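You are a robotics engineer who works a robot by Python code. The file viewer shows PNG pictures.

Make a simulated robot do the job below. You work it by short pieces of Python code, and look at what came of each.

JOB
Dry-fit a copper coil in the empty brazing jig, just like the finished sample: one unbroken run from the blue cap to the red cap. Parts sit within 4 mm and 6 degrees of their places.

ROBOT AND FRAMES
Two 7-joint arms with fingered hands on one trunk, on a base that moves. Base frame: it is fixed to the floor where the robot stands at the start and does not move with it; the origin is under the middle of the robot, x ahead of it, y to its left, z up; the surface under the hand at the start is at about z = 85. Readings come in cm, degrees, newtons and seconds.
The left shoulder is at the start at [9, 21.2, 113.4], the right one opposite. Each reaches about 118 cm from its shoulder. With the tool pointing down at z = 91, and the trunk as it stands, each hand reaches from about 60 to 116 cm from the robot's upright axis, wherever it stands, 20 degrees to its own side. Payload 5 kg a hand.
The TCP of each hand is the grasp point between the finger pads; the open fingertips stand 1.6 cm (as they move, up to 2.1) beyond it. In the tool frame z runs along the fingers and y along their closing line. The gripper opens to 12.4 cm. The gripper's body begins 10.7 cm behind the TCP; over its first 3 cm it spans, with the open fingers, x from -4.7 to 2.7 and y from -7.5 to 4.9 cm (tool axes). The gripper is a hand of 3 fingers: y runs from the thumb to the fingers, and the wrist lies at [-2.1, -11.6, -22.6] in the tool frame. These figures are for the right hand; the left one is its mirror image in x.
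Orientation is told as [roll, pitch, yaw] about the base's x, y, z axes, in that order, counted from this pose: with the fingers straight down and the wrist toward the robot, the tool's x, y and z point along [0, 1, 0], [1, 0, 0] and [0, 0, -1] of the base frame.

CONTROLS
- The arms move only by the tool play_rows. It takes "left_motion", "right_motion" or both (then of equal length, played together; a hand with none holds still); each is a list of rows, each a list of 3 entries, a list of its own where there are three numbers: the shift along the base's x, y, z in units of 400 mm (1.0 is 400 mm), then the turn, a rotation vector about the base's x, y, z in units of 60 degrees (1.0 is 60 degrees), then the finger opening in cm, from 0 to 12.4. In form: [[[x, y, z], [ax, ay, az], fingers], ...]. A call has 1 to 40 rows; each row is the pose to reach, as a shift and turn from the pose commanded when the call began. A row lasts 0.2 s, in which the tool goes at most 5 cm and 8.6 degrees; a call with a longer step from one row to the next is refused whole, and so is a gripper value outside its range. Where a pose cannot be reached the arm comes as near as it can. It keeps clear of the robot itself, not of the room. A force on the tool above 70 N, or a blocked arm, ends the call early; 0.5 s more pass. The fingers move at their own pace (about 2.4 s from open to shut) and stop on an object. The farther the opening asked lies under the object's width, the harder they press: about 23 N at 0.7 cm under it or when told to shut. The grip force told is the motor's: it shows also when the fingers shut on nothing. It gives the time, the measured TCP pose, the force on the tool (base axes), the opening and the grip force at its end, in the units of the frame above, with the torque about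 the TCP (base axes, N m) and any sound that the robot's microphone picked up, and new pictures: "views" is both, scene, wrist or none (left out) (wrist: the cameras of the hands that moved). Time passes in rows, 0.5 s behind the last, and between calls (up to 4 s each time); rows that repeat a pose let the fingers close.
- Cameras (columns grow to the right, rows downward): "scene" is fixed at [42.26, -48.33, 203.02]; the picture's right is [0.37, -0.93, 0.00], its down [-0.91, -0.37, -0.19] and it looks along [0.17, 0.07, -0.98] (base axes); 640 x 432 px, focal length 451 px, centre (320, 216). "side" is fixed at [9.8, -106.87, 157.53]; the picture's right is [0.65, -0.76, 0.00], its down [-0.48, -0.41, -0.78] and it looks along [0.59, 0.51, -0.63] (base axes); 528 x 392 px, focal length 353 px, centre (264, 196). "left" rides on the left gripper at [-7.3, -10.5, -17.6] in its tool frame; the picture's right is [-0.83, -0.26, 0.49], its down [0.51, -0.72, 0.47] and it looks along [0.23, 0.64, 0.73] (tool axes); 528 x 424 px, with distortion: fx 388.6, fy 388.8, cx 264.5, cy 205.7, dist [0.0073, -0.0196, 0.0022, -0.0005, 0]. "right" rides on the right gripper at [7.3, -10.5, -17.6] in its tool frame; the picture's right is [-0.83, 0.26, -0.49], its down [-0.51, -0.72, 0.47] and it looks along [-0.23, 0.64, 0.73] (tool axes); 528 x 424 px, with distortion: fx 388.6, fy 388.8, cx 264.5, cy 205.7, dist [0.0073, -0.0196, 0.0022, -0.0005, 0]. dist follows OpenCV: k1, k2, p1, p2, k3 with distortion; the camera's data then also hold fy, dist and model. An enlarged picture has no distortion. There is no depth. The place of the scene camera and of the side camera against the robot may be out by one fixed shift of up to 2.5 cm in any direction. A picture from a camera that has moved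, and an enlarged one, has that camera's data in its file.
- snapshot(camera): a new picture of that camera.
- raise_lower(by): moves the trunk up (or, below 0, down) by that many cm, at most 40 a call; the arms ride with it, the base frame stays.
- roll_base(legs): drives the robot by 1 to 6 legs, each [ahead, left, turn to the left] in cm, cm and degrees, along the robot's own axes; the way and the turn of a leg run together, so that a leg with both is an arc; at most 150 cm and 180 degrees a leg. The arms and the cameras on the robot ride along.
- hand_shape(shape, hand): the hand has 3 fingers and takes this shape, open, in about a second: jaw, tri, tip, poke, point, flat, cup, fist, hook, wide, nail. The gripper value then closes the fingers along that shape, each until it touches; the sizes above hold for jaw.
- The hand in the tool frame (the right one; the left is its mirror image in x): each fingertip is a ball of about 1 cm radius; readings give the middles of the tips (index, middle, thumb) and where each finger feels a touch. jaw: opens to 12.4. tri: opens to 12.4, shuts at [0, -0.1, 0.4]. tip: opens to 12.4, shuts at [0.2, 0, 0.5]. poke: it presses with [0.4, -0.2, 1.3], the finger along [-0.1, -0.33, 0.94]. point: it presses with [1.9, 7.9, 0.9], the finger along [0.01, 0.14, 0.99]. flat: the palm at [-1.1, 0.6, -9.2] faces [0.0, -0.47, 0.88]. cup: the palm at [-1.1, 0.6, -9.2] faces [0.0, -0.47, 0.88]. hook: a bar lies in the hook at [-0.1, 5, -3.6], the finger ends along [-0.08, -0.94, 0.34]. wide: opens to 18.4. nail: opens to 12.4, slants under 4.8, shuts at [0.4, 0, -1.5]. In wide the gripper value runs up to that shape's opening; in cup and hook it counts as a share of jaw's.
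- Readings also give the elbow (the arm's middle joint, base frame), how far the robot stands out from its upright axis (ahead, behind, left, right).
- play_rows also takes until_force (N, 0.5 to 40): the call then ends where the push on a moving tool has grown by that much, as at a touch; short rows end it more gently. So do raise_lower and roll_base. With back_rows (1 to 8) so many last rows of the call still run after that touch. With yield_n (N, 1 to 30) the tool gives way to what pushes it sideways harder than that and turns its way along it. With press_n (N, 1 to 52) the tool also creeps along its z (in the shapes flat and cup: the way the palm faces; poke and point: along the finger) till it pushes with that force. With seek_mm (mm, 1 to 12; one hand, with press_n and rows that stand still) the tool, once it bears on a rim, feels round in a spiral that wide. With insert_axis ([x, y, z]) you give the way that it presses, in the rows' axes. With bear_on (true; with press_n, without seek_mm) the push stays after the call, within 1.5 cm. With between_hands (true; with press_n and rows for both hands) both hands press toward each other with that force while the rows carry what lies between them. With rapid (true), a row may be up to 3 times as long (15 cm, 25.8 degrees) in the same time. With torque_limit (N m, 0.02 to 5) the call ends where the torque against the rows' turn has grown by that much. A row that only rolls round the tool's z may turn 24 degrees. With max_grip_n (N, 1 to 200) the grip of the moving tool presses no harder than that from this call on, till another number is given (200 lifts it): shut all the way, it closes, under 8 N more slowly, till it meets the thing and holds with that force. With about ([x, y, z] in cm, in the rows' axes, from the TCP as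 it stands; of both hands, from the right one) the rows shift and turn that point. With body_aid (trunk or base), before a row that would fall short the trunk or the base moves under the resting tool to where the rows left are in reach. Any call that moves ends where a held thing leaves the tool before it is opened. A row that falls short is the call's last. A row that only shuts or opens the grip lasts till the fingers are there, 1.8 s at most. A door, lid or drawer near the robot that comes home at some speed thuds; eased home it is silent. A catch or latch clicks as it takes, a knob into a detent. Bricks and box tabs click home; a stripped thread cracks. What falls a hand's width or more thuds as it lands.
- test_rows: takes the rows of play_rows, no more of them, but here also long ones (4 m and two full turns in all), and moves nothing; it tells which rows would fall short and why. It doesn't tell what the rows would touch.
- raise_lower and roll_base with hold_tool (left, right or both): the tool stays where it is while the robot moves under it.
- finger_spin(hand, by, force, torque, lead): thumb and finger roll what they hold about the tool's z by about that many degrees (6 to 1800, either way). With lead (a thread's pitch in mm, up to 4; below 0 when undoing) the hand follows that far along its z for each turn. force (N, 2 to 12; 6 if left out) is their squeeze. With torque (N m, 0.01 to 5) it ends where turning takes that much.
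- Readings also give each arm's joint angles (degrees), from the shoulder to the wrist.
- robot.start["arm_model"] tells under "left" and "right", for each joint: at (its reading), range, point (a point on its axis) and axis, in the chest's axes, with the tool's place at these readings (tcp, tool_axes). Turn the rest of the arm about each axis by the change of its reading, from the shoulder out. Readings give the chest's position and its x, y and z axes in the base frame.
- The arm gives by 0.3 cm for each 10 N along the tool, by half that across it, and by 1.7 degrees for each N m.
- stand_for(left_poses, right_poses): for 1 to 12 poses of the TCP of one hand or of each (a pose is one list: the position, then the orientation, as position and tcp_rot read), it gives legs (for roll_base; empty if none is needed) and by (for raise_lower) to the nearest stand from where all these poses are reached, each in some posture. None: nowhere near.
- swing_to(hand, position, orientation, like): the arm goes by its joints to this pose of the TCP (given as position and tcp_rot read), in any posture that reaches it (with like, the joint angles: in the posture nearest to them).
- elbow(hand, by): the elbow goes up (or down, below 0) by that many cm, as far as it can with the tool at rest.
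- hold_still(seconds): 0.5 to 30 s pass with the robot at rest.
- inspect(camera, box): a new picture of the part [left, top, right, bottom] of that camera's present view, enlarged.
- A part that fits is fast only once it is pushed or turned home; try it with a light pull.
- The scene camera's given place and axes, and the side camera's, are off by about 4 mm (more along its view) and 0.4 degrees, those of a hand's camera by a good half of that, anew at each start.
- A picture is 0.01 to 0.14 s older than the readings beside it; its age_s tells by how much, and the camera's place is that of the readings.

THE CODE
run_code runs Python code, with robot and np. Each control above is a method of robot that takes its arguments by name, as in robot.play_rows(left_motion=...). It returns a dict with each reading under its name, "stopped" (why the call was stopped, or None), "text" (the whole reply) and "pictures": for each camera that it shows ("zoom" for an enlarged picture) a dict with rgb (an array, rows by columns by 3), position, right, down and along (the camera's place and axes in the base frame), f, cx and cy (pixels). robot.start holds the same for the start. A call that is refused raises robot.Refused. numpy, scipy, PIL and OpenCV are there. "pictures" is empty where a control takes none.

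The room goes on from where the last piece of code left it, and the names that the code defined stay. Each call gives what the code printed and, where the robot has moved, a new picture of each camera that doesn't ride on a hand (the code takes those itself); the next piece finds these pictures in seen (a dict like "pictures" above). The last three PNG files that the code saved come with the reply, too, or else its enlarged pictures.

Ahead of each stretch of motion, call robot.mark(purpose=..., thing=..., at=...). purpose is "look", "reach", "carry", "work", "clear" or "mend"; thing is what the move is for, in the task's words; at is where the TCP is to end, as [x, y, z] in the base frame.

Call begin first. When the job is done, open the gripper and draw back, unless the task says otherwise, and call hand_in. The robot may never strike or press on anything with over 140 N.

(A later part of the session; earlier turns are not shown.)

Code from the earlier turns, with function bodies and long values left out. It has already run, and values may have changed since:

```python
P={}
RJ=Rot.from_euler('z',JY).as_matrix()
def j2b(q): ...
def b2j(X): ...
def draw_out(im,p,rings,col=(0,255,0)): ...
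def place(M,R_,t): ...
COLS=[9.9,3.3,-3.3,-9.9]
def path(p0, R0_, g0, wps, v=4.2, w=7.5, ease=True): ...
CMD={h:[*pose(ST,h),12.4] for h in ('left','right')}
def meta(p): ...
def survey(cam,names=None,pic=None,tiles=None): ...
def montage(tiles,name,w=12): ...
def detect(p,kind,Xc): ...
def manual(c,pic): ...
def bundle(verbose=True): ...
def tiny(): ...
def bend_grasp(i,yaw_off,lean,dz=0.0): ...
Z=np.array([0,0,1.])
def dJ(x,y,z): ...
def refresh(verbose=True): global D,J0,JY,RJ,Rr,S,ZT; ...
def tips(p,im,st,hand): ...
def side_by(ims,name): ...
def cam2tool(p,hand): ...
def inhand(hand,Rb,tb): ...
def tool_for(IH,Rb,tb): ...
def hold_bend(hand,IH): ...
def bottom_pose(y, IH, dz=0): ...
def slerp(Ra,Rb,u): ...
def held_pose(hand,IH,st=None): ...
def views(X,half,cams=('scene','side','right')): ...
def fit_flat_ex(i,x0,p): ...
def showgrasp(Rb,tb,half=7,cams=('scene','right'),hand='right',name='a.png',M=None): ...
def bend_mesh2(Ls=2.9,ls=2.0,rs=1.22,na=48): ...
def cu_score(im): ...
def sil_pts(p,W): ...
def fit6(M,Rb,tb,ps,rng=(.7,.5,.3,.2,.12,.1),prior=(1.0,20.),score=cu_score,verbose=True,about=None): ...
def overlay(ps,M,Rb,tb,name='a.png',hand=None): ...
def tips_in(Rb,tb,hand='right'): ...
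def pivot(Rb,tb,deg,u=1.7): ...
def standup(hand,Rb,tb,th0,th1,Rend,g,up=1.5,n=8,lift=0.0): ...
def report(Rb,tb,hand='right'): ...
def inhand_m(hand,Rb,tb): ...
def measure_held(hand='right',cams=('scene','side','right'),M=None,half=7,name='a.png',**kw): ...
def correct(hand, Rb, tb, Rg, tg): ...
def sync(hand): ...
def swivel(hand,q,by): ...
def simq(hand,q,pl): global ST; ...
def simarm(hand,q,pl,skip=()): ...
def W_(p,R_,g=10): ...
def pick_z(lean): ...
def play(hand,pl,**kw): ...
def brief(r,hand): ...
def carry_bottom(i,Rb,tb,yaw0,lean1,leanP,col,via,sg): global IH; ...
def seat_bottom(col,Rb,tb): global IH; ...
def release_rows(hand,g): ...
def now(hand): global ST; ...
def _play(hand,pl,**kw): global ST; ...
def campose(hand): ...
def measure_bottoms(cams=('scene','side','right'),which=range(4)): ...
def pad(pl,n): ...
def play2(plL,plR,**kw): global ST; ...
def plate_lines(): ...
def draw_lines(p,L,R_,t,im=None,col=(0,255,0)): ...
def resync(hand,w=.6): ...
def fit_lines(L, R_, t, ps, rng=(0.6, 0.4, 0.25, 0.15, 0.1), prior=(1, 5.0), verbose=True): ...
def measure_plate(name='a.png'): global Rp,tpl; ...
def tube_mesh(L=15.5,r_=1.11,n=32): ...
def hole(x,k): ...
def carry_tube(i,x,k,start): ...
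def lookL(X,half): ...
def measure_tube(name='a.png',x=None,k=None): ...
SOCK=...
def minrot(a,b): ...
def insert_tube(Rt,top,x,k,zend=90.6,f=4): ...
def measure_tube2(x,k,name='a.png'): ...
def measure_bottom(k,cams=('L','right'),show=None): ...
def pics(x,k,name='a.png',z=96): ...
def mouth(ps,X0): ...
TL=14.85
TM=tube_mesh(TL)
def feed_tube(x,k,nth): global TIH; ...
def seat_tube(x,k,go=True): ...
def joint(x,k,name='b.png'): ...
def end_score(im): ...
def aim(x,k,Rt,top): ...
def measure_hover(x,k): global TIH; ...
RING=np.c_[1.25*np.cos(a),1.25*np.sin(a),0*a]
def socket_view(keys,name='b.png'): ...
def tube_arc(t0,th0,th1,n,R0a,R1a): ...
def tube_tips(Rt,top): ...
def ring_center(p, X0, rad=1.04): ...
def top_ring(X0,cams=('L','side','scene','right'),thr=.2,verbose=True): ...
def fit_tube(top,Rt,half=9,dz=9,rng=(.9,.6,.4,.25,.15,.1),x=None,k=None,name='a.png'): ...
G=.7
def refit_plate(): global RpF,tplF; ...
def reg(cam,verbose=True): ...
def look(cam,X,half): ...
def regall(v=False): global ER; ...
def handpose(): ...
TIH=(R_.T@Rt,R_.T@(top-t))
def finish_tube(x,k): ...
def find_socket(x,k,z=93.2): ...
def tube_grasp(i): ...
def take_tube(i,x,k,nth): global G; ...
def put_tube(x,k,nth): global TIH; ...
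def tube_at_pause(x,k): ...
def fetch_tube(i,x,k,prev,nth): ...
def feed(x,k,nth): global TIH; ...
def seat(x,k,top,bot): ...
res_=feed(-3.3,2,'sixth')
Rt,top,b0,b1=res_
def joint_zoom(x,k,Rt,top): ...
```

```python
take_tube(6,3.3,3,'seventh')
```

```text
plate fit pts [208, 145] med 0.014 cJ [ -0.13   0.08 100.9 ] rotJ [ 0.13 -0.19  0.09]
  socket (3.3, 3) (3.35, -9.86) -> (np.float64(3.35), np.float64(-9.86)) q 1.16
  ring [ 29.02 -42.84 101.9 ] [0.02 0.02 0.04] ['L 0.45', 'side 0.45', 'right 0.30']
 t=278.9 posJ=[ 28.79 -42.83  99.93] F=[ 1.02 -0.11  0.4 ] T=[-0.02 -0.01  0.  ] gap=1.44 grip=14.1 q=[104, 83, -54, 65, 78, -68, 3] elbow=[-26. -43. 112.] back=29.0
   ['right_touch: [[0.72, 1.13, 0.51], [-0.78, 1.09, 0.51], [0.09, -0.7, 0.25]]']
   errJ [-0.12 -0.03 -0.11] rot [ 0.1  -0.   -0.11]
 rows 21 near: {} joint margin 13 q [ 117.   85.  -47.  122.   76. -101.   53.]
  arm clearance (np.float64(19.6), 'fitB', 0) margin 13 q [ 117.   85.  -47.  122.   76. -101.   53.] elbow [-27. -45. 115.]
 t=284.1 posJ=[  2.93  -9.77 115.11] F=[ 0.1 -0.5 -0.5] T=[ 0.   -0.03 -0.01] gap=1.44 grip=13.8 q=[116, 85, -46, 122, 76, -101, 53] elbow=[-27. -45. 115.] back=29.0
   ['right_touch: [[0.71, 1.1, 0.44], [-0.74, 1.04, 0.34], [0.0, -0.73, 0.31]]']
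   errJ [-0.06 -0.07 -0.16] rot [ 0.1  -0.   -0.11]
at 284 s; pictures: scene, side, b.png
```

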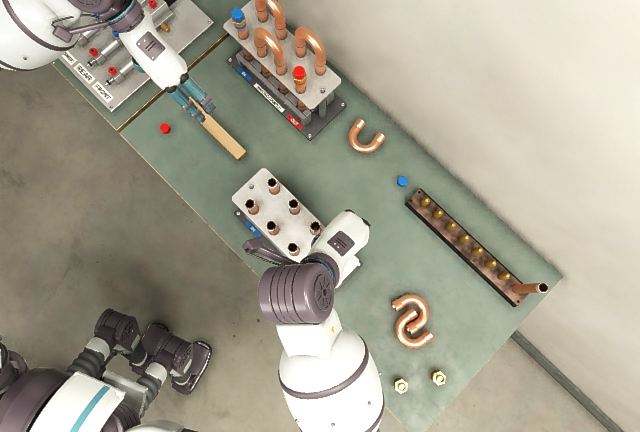

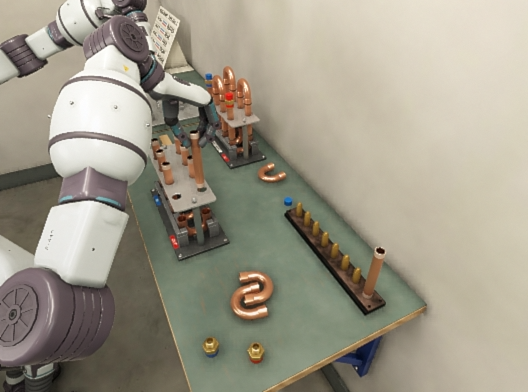

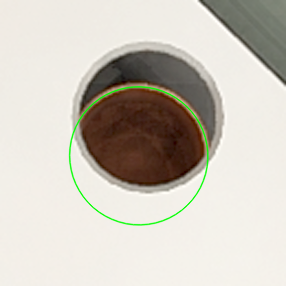

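```python
res_=feed(3.3,3,'seventh')
if res_:
    Rt,top,b0,b1=res_
    p=look('side',j2b([3.3,COLS[3],94]),3.2); im=p['rgb'].copy(); raw=im.copy()
    draw_out(im,p,place(TM,Rt,top)); draw_lines(p,[RING],RJ,j2b([*SOCK[(3.3,3)],93.2]),im,(0,255,255)); side_by([raw,im],'b.png')
```

```text
ring [  3.2   -9.81 117.08] [0.05 0.05] ['side 0.45', 'scene 0.11', 'right 0.28']
  whole: top [  3.23  -9.88 117.07] (grip says [  3.06  -9.95 117.05] ) bottom [  2.93 -10.   102.23]  end alone [  2.94 -10.   102.17] hole [ 3.19 -9.81] socket (3.35, -9.86)
 t=288.3 posJ=[  2.75  -9.78 106.94] F=[ 0.34 -0.29 -0.8 ] T=[0.01 0.06 0.01] gap=1.5 grip=13.7 q=[108, 92, -51, 128, 72, -87, 58] elbow=[-32. -47. 115.] back=29.0
   ['right_touch: [[0.53, 1.14, 0.42], [-0.83, 1.13, 0.42], [-0.11, -0.81, 0.23]]']
   errJ [-0.21 -0.11 -0.09] rot [ 0.22  0.1  -0.2 ]
  ring [  3.02  -9.89 109.01] [0. 0.] ['side 0.45', 'scene 0.15', 'right 0.27']
  pause: top [  3.02  -9.89 108.9 ] bottom by fit [ 3.38 -9.72 94.06] by grip [ 3.33 -9.85 94.14] socket (3.35, -9.86) hole [ 3.19 -9.81]
at 288 s; pictures: scene, side, a.png, c.png, b.png
```

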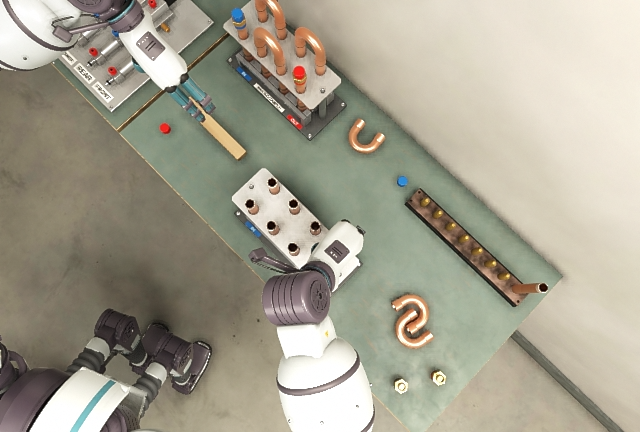

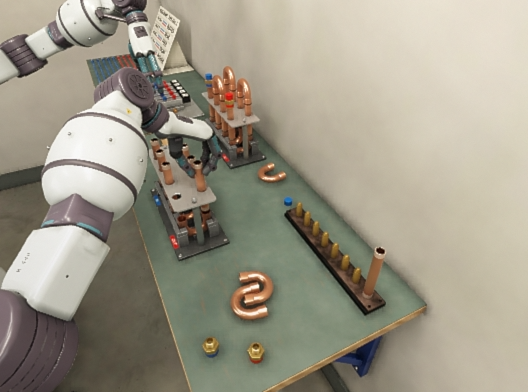

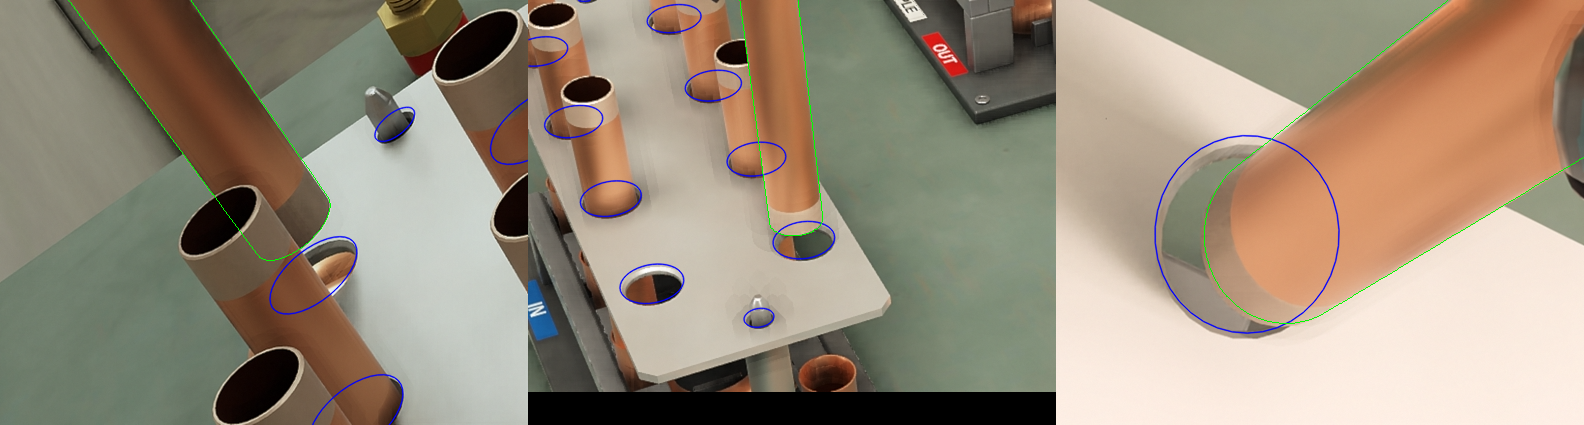

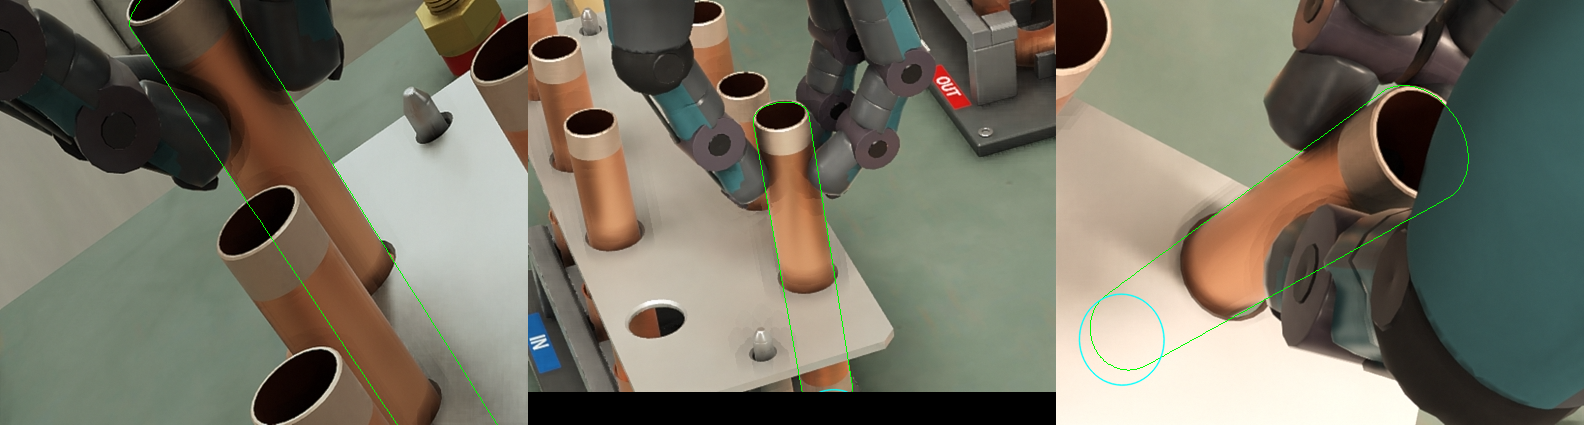

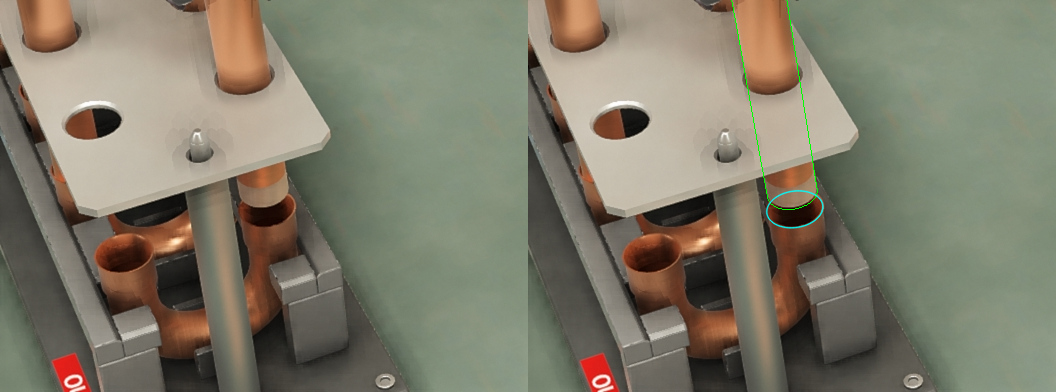

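```python
seat(3.3,3,top,j2b([3.37,-9.78,94.08]))
```

```text
t=291.2 posJ=[  2.9   -9.54 104.58] F=[-0.25 -0.43 -0.1 ] T=[0.01 0.02 0.02] gap=1.61 grip=13.8 q=[105, 92, -52, 129, 70, -85, 59] elbow=[-33. -47. 115.] back=29.0
   ['right_touch: [[0.59, 1.1, 0.49], [-0.82, 1.13, 0.43], [-0.17, -0.78, 0.35]]', "stopped in row 12 (right hand): the force on the tool changed by as much as was asked; the commanded pose now lies on the row's line, as far along as the tool got"]
   errJ [-0.2   0.11  0.71] rot [ 0.23 -0.09 -0.11]
  ring [  3.21  -9.71 106.64] [0.02 0.02 0.04] ['L 0.45', 'side 0.45', 'scene 0.14', 'right 0.28']
at 291 s; pictures: scene, side, b.png
```

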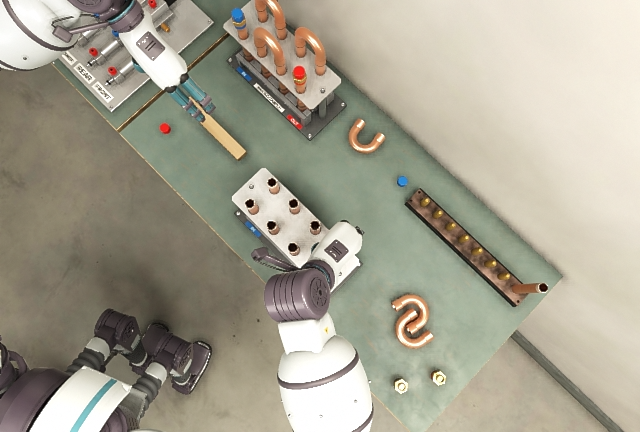

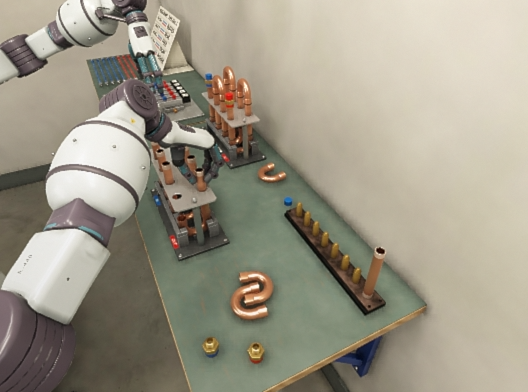

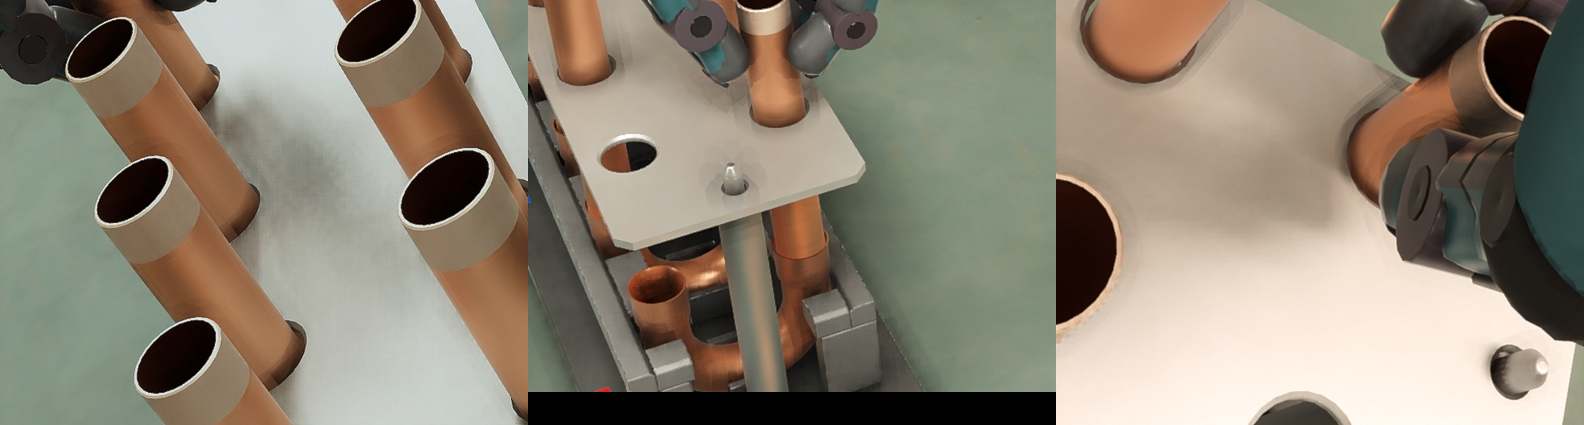

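```python
fetch_tube(7,-3.3,3,(3.3,3),'eighth')
```

```text
rows 18 near: {} joint margin 17 q [102.  81. -48.  58.  78. -68.  -4.]
  arm clearance (np.float64(19.3), 'fitB', 17) margin 17 q [102.  81. -48.  58.  78. -68.  -4.] elbow [-25. -43. 112.]
 t=296.7 posJ=[ 28.74 -47.31  99.91] F=[ 0.64  0.27 -0.1 ] T=[-0.01 -0.02  0.01] gap=4.51 grip=0.1 q=[103, 82, -49, 58, 79, -68, -3] elbow=[-25. -43. 112.] back=29.0
   errJ [-0.18 -0.11 -0.12] rot [ 0.1   0.1  -0.11]
at 297 s; pictures: scene, side
```

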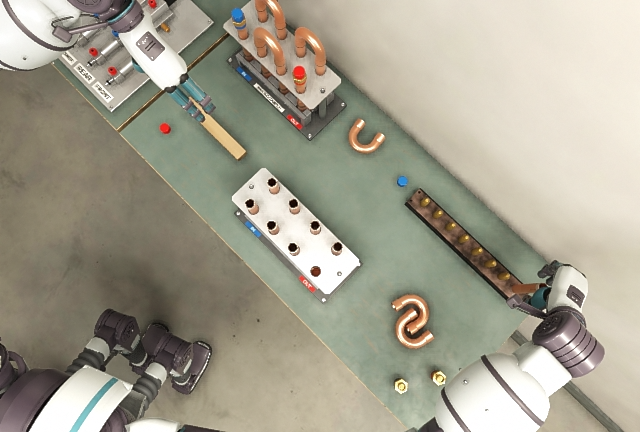

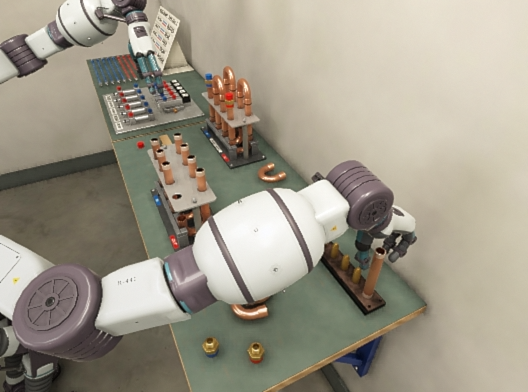

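```python
take_tube(7,-3.3,3,'eighth')
```

```text
plate fit pts [209, 146] med 0.017 cJ [ -0.07   0.12 100.9 ] rotJ [ 0.11 -0.25  0.26]
  socket (-3.3, 3) (-3.26, -9.91) -> (np.float64(-3.26), np.float64(-9.79)) q 1.04
  ring [ 29.01 -47.27 101.89] [0.01 0.01 0.02] ['L 0.45', 'side 0.45', 'right 0.31']
 t=298.5 posJ=[ 28.83 -47.31 100.04] F=[0.63 0.05 0.2 ] T=[-0.   -0.04 -0.01] gap=1.17 grip=9.6 q=[103, 82, -49, 58, 79, -68, -3] elbow=[-25. -43. 112.] back=29.0
   ['right_touch: [[0.63, 1.06, 0.5], [-0.81, 0.95, 0.51], [-0.1, -1.01, 0.33]]']
   errJ [-0.07 -0.11  0.01] rot [ 0.1   0.1  -0.11]
 rows 23 near: {} joint margin 11 q [ 108.   89.  -36.  130.   81. -102.   58.]
  arm clearance (np.float64(19.6), 'fitB', 0) margin 11 q [ 108.   89.  -36.  130.   81. -102.   58.] elbow [-31. -47. 115.]
 t=304.2 posJ=[ -3.61  -9.67 115.24] F=[-0.65 -1.8  -0.7 ] T=[ 0.04 -0.02 -0.05] gap=1.19 grip=14.1 q=[108, 89, -36, 130, 81, -102, 58] elbow=[-31. -47. 115.] back=29.0
   ['right_touch: [[0.77, 0.92, 0.49], [-0.81, 0.92, 0.46], [-0.1, -0.88, 0.35]]']
   errJ [-0.08  0.01 -0.03] rot [ 0.1   0.1  -0.11]
at 304 s; pictures: scene, side, b.png
```

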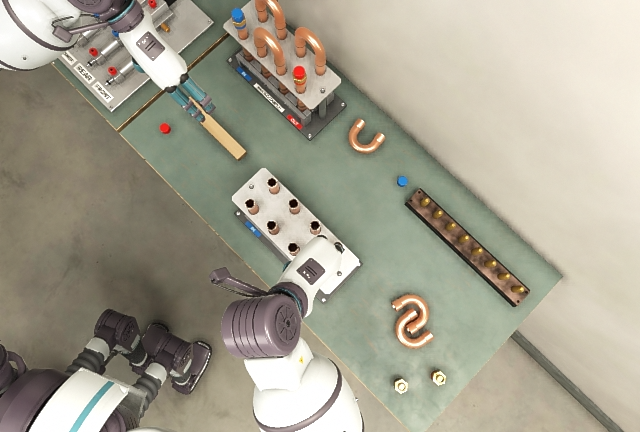

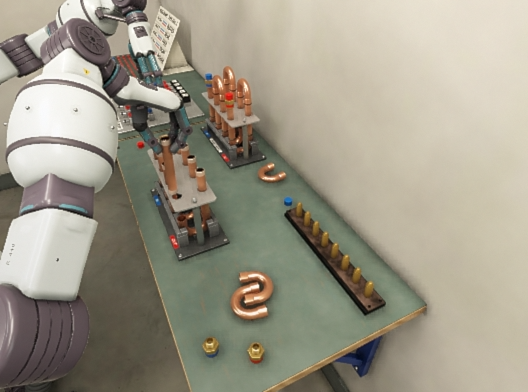

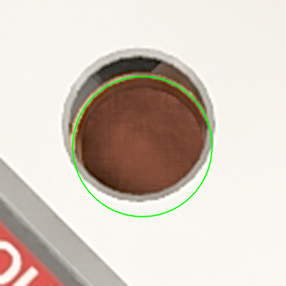

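```python
res_=feed(-3.3,3,'eighth')
if res_:
    Rt,top,b0,b1=res_; ims=[]
    for c,h in (('side',3.2),('right',2.6)):
        p=look(c,j2b([-3.3,COLS[3],93.7]),h); im=p['rgb'].copy(); raw=im.copy()
        draw_out(im,p,place(TM,Rt,top)); draw_lines(p,[RING],RJ,j2b([*SOCK[(-3.3,3)],93.25]),im,(0,255,255)); ims+=[im]
    side_by(ims,'b.png')
```

```text
ring [ -3.27  -9.69 117.12] [0.04 0.04] ['side 0.45', 'scene 0.17', 'right 0.28']
  whole: top [ -3.27  -9.69 117.02] (grip says [ -3.27  -9.7  117.31] ) bottom [ -3.93  -9.5  102.19]  end alone [ -3.94  -9.51 102.2 ] hole [-3.33 -9.8 ] socket (-3.26, -9.79)
 t=306.3 posJ=[ -3.55  -9.83 113.8 ] F=[0.09 0.04 0.9 ] T=[ 0.01 -0.03  0.02] gap=1.28 grip=14.2 q=[106, 92, -37, 132, 79, -98, 58] elbow=[-32. -47. 116.] back=29.0
   ['right_touch: [[0.62, 0.89, 0.54], [-0.94, 0.9, 0.44], [-0.12, -0.85, 0.36]]', "stopped in row 8 (right hand): the force on the tool changed by as much as was asked; the commanded pose now lies on the row's line, as far along as the tool got"]
   errJ [-0.1  -0.03  6.77] rot [-0.28  0.13 -0.14]
at 306 s; pictures: scene, side, a.png, b.png
```

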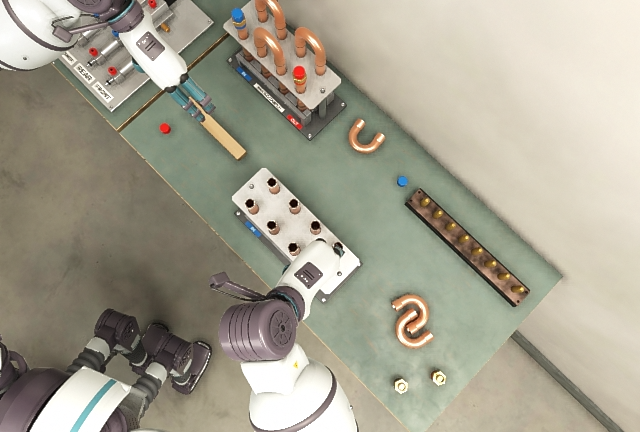

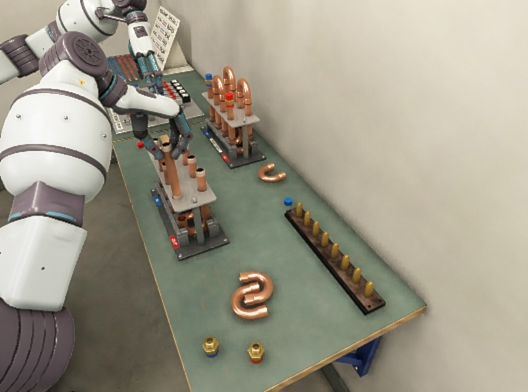

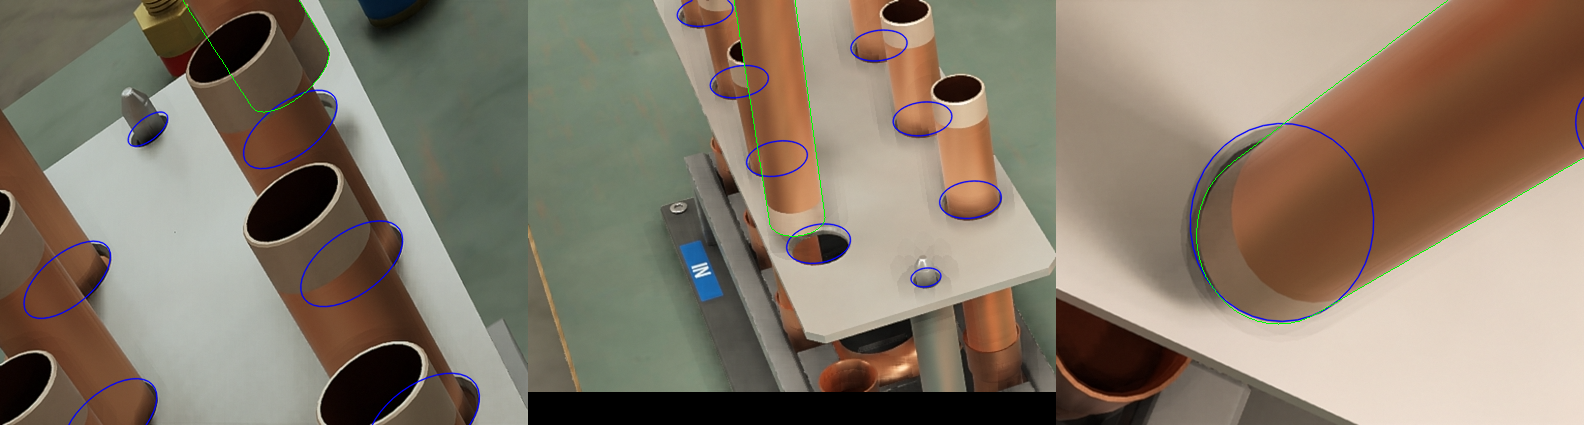

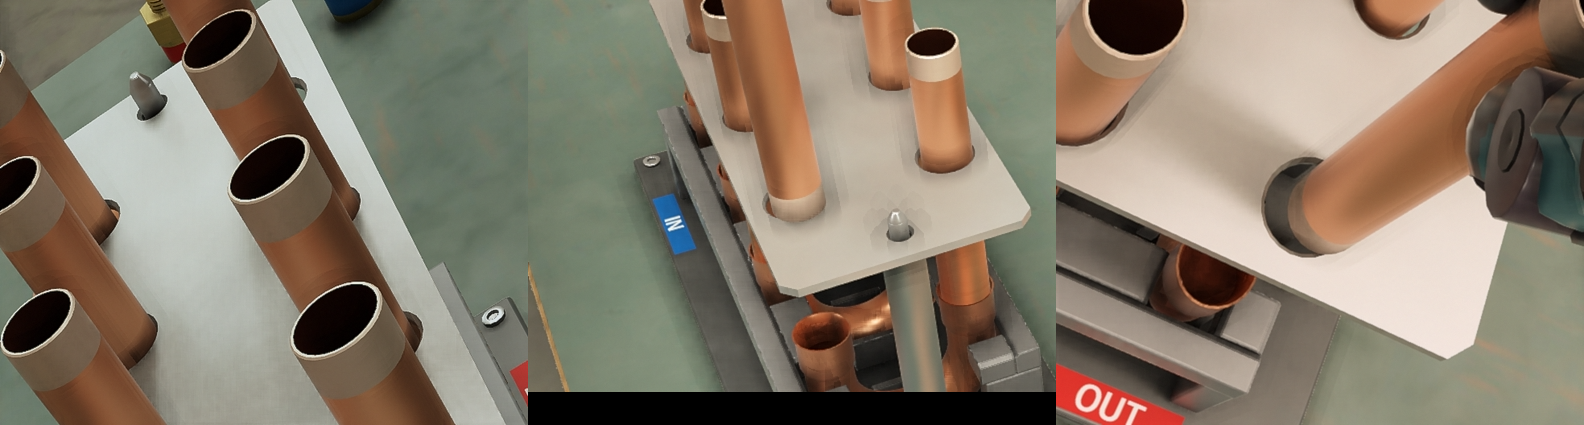

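```python
regall(); refit_plate(); t,R_=handpose(); Rt,top=fit_tube(t+R_@TIH[1],R_@TIH[0],x=-3.3,k=3)
print(b2j(t+R_@TIH[1]-TL*(R_@TIH[0])[:,2]))
```

```text
  plate fit pts [193, 145] med 0.016 cJ [ -0.04   0.1  100.93] rotJ [ 0.06 -0.81  0.15]
  ring [ -3.4   -9.76 115.65] [0.01 0.01] ['side 0.44', 'scene 0.11', 'right 0.29']
  whole: top [ -3.41  -9.77 115.57] (grip says [ -3.33  -9.86 115.5 ] ) bottom [ -3.16 -10.28 100.73]  end alone [ -3.18 -10.28 100.72] hole [-3.31 -9.81] socket (-3.26, -9.79)
[ -3.31  -9.91 100.65]
at 306 s; pictures: a.png
```

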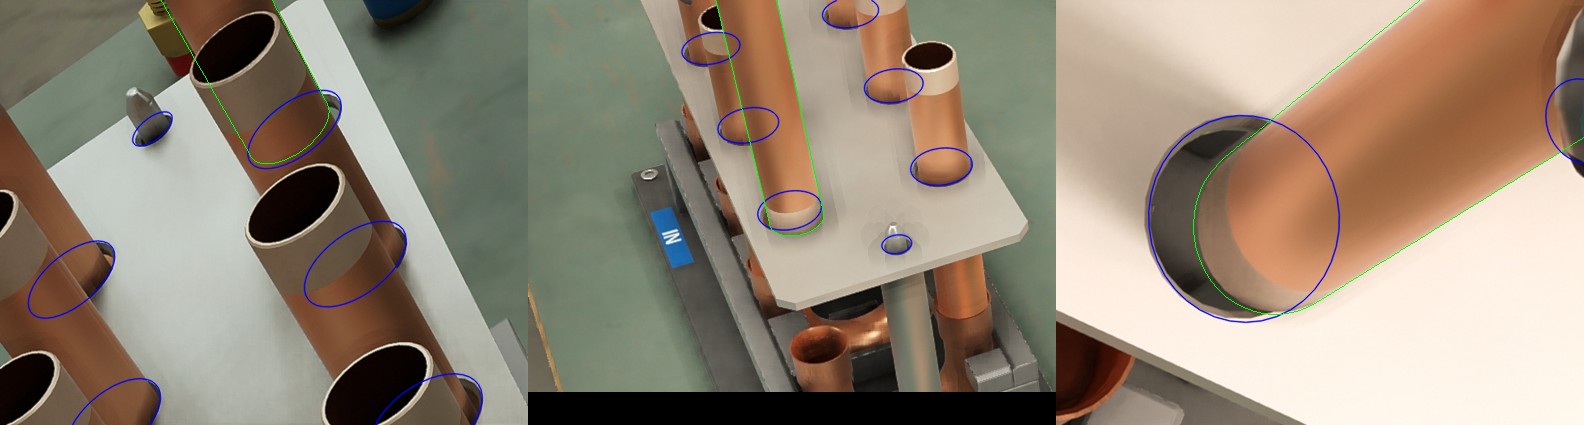

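```python
TIH=(R_.T@Rt,R_.T@(top-t))
at,bot=aim(-3.3,3,Rt,top); tc,Rc=CMD['right'][:2]
pl=[(tc+.35*Z,Rc,G)]; pl+=path(*pl[-1],[at(101.45)],v=.3,w=1.0,ease=False)
robot.mark(purpose='mend',thing='bring the eighth copper tube back over its hole',at=pl[-1][0].tolist())
r=play('right',pl)
regall(); refit_plate(); t,R_=handpose(); Rt,top=fit_tube(t+R_@TIH[1],R_@TIH[0],x=-3.3,k=3)
```

```text
t=307.4 posJ=[ -3.3   -9.69 114.39] F=[ 1.12  0.69 -0.1 ] T=[-0.01  0.01 -0.01] gap=1.28 grip=14.3 q=[107, 91, -36, 131, 81, -98, 58] elbow=[-32. -47. 116.] back=29.0
   ['right_touch: [[0.71, 0.89, 0.48], [-0.86, 0.94, 0.37], [-0.06, -0.96, 0.29]]']
   errJ [ 0.07  0.07 -0.15] rot [-0.15  0.22 -0.06]
  plate fit pts [189, 141] med 0.016 cJ [ -0.04   0.1  100.91] rotJ [ 0.06 -0.39  0.15]
  ring [ -3.1   -9.73 116.31] [0.03 0.03] ['side 0.45', 'scene 0.17', 'right 0.30']
  whole: top [ -3.08  -9.77 116.11] (grip says [ -3.13  -9.75 116.2 ] ) bottom [ -3.13  -9.77 101.26]  end alone [ -3.13  -9.77 101.32] hole [-3.32 -9.81] socket (-3.26, -9.79)
at 307 s; pictures: scene, side, a.png
```

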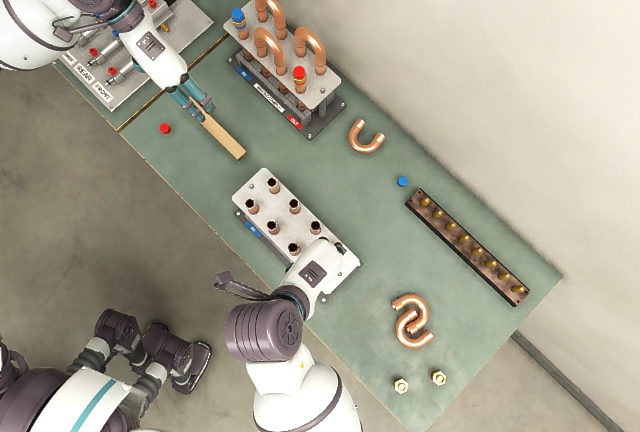

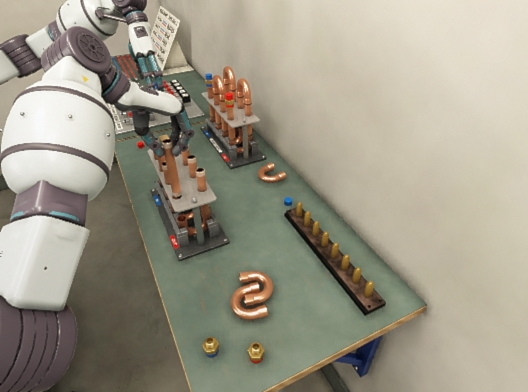

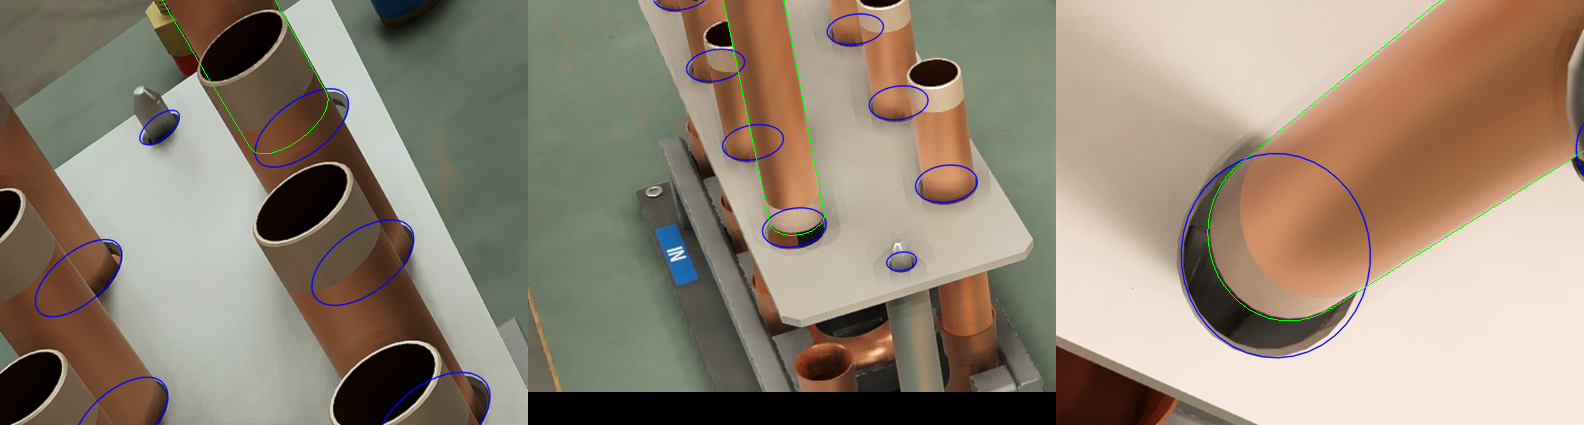

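```python
x,k=-3.3,3
TIH=(R_.T@Rt,R_.T@(top-t))
at,bot=aim(x,k,Rt,top); tc,Rc=CMD['right'][:2]
pl=path(tc,Rc,G,[at(bot[2]-.1)],v=.2,w=1.0,ease=False); pl+=path(*pl[-1],[at(100.2)],v=.4,ease=False)
for z,v in ((94.7,1.5),(93.95,.7)): pl+=path(*pl[-1],[at(z)],v=v,ease=False)
robot.mark(purpose='work',thing='feed the eighth copper tube through the plate into its socket',at=(hole(x,k)+3.8*Z).tolist())
r=play('right',pl,until_force=3)
if r['stopped']: pics(x,k,'b.png',z=101)
else:
    Rt,top,b0,b1=tube_at_pause(x,k); ims=[]
    for c,h in (('side',3.2),('right',2.6)):
        p=look(c,j2b([-3.3,COLS[3],93.7]),h); im=p['rgb'].copy(); raw=im.copy()
        draw_out(im,p,place(TM,Rt,top)); draw_lines(p,[RING],RJ,j2b([*SOCK[(-3.3,3)],93.25]),im,(0,255,255)); ims+=[im]
    side_by(ims,'b.png')
```

```text
t=311.3 posJ=[ -3.51  -9.89 107.07] F=[-0.11 -0.26 -1.9 ] T=[ 0.01  0.   -0.01] gap=1.15 grip=14.3 q=[101, 99, -43, 136, 77, -85, 62] elbow=[-37. -49. 118.] back=29.0
   ['right_touch: [[0.64, 0.87, 0.52], [-0.9, 0.97, 0.39], [-0.01, -0.86, 0.24]]']
   errJ [ 0.03 -0.11 -0.12] rot [-0.14  0.41 -0.06]
  ring [ -3.46  -9.92 109.03] [0.01 0.01] ['side 0.45', 'scene 0.17', 'right 0.29']
  pause: top [ -3.52  -9.95 109.03] bottom by fit [-3.12 -9.97 94.18] by grip [-3.44 -9.93 94.07] socket (-3.26, -9.79) hole [-3.32 -9.81]
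at 311 s; pictures: scene, side, c.png, b.png
```

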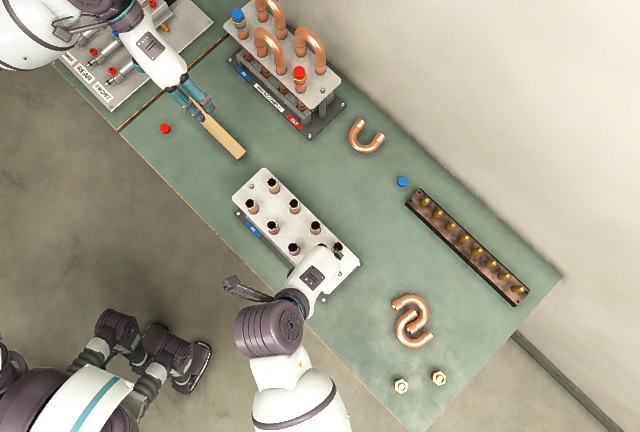

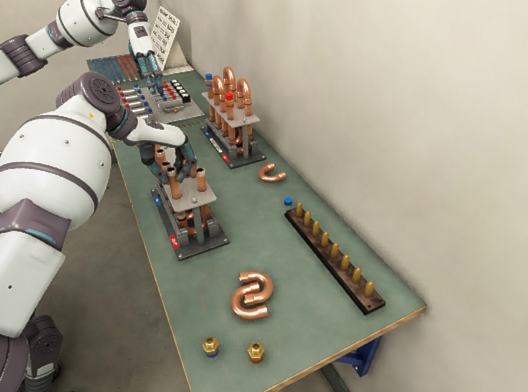

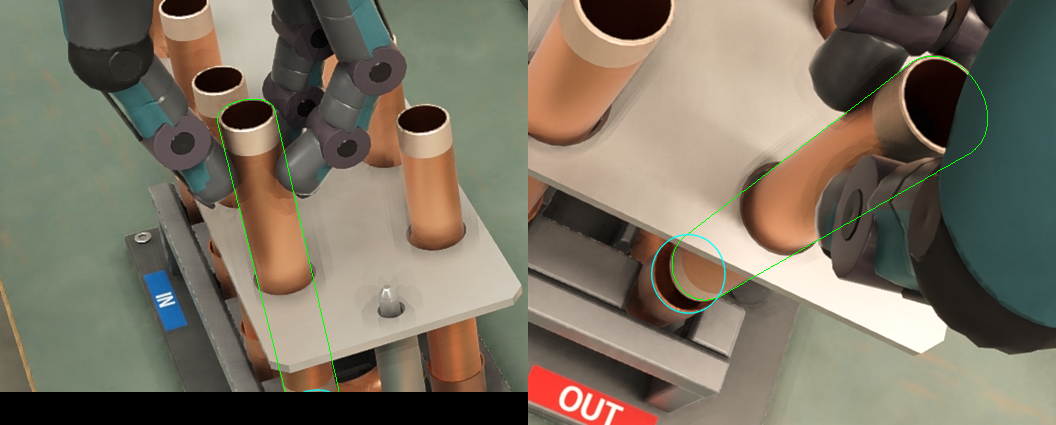

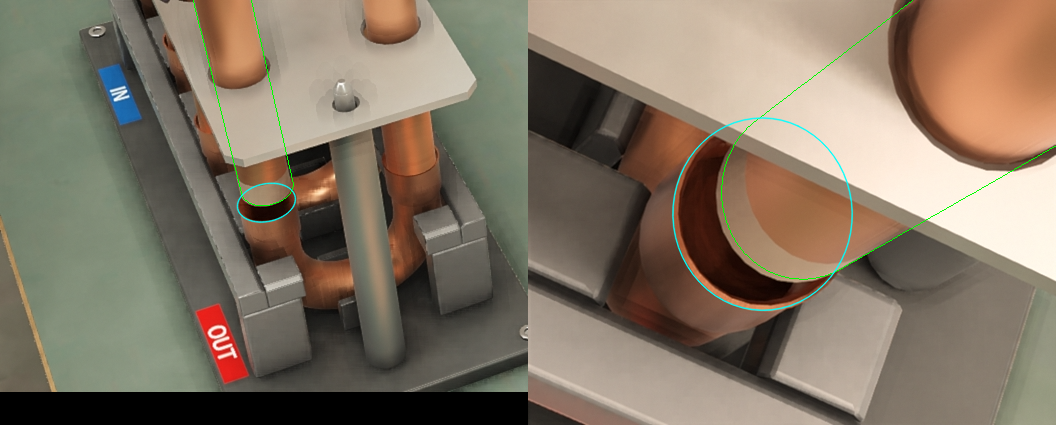

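```python
seat(-3.3,3,top,j2b([-3.15,-9.93,94.15]))
```

```text
t=314.3 posJ=[ -3.45  -9.74 104.78] F=[0.46 0.2  0.2 ] T=[ 0.   -0.01  0.01] gap=1.22 grip=14.0 q=[99, 99, -45, 137, 75, -83, 63] elbow=[-38. -49. 118.] back=29.0
   ['right_touch: [[0.61, 0.94, 0.52], [-0.79, 0.9, 0.5], [-0.07, -0.91, 0.3]]', "stopped in row 12 (right hand): the force on the tool changed by as much as was asked; the commanded pose now lies on the row's line, as far along as the tool got"]
   errJ [-0.13 -0.12  0.87] rot [-0.08 -0.02  0.05]
  ring [ -3.25  -9.79 106.64] [0.02 0.02] ['side 0.45', 'scene 0.16', 'right 0.29']
at 314 s; pictures: scene, side, b.png
```

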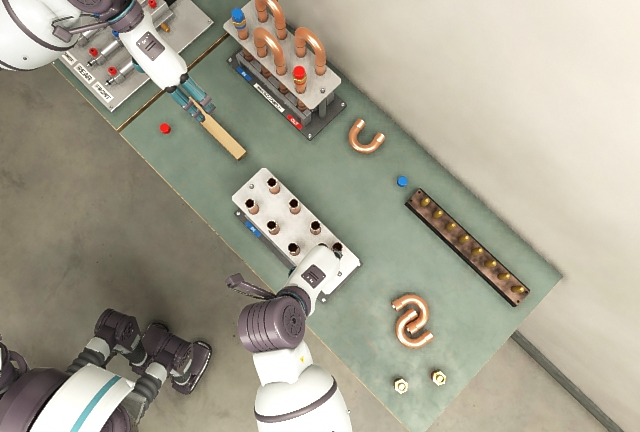

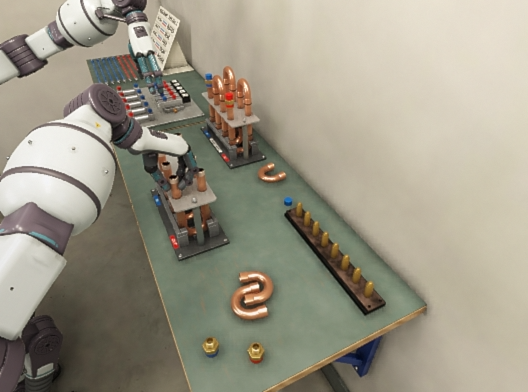

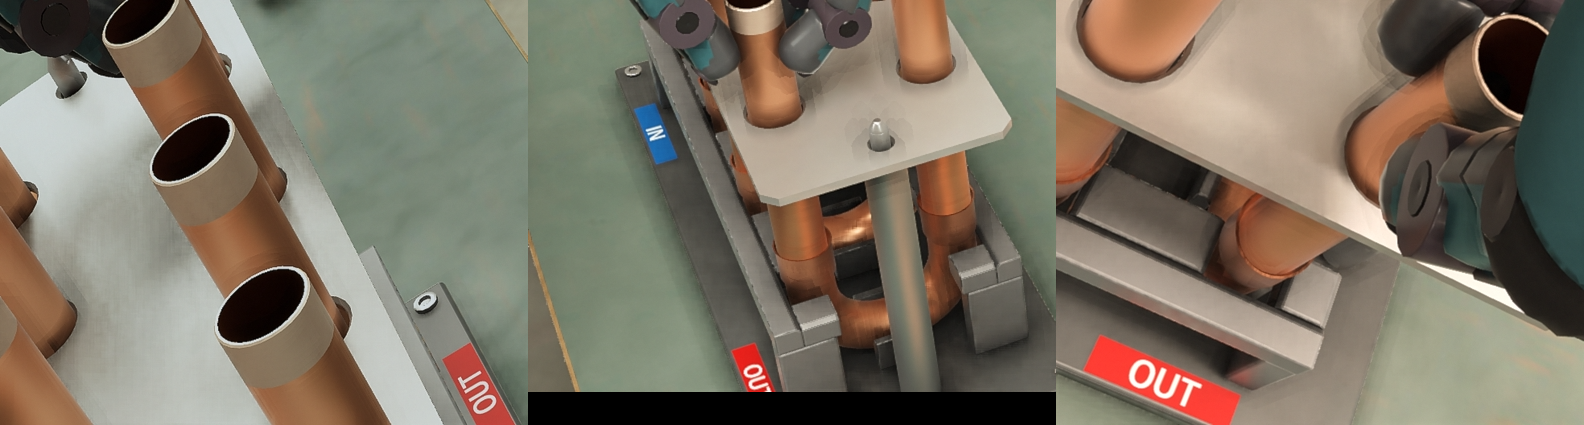

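```python
ps=[look('scene',j2b([5,-35,86]),11),look('side',j2b([5,-35,86]),11),look('scene',j2b([31,4,86]),14)]
side_by([p['rgb'] for p in ps],'a.png')
print(P)
```

```text
{'sFI': array([93.51, -2.59, 86.09]), 'sFO': array([ 81.4 , -31.3 ,  86.08]), 'sBO': array([ 93.01, -36.17,  86.09]), 'jFI': array([ 55.06, -22.11,  85.67]), 'jBI': array([ 66.57, -26.98,  86.08]), 'jBO': array([ 54.47, -55.7 ,  86.08]), 'jFO': array([ 42.85, -50.81,  86.08]), 'pinI': array([ 60.2 , -25.98, 101.87]), 'pinO': array([ 49.38, -51.81, 101.79]), 'phI': array([79.05,  6.07, 87.39]), 'phO': array([ 68.2 , -19.65,  87.39]), 'pB1': array([80.5 ,  1.01, 87.4 ]), 'pB2': array([77.94, -5.07, 87.39]), 'pB3': array([ 75.39, -11.13,  87.4 ]), 'pB4': array([ 72.81, -17.16,  87.39]), 'pF1': array([74.46,  3.55, 87.4 ]), 'pF2': array([71.88, -2.54, 87.4 ]), 'pF3': array([69.33, -8.59, 87.39]), 'capB': array([ 78.92, -58.52,  86.43]), 'capR': array([68.81,  5.45, 86.41]), 'scapB': array([ 94.14,  -9.02, 109.36]), 'scapR': array([ 86.58, -27.08, 109.26]), 'spinO': array([ 88.05, -32.15, 101.73]), 'rk1': array([ 74.57, -62.28,  86.99]), 'rk2': array([ 77.48, -63.51,  87.04]), 'rk3': array([ 60.49, -95.6 ,  87.02]), 'fitB': array([ 31.09, -75.49,  88.77]), 'fitR': array([ 36.19, -83.24,  88.77]), 't0': array([ 74.99, -65.39, 101.88]), 't1': array([ 73.28, -69.45, 101.88]), 't2': array([ 71.57, -73.5 , 101.88]), 't3': array([ 69.85, -77.56, 101.88]), 't4': array([ 68.17, -81.59, 101.88]), 't5': array([ 66.44, -85.65, 101.88]), 't6': array([ 64.75, -89.71, 101.89]), 't7': array([ 63.03, -93.76, 101.88]), 'jIN': array([ 52.62, -27.25,  85.97]), 'jOUT': array([ 44.93, -45.5 ,  85.97]), 'sIN': array([91.18, -7.77, 85.95]), 'sOUT': array([ 83.5 , -25.98,  85.96])}
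at 314 s; pictures: a.png
```

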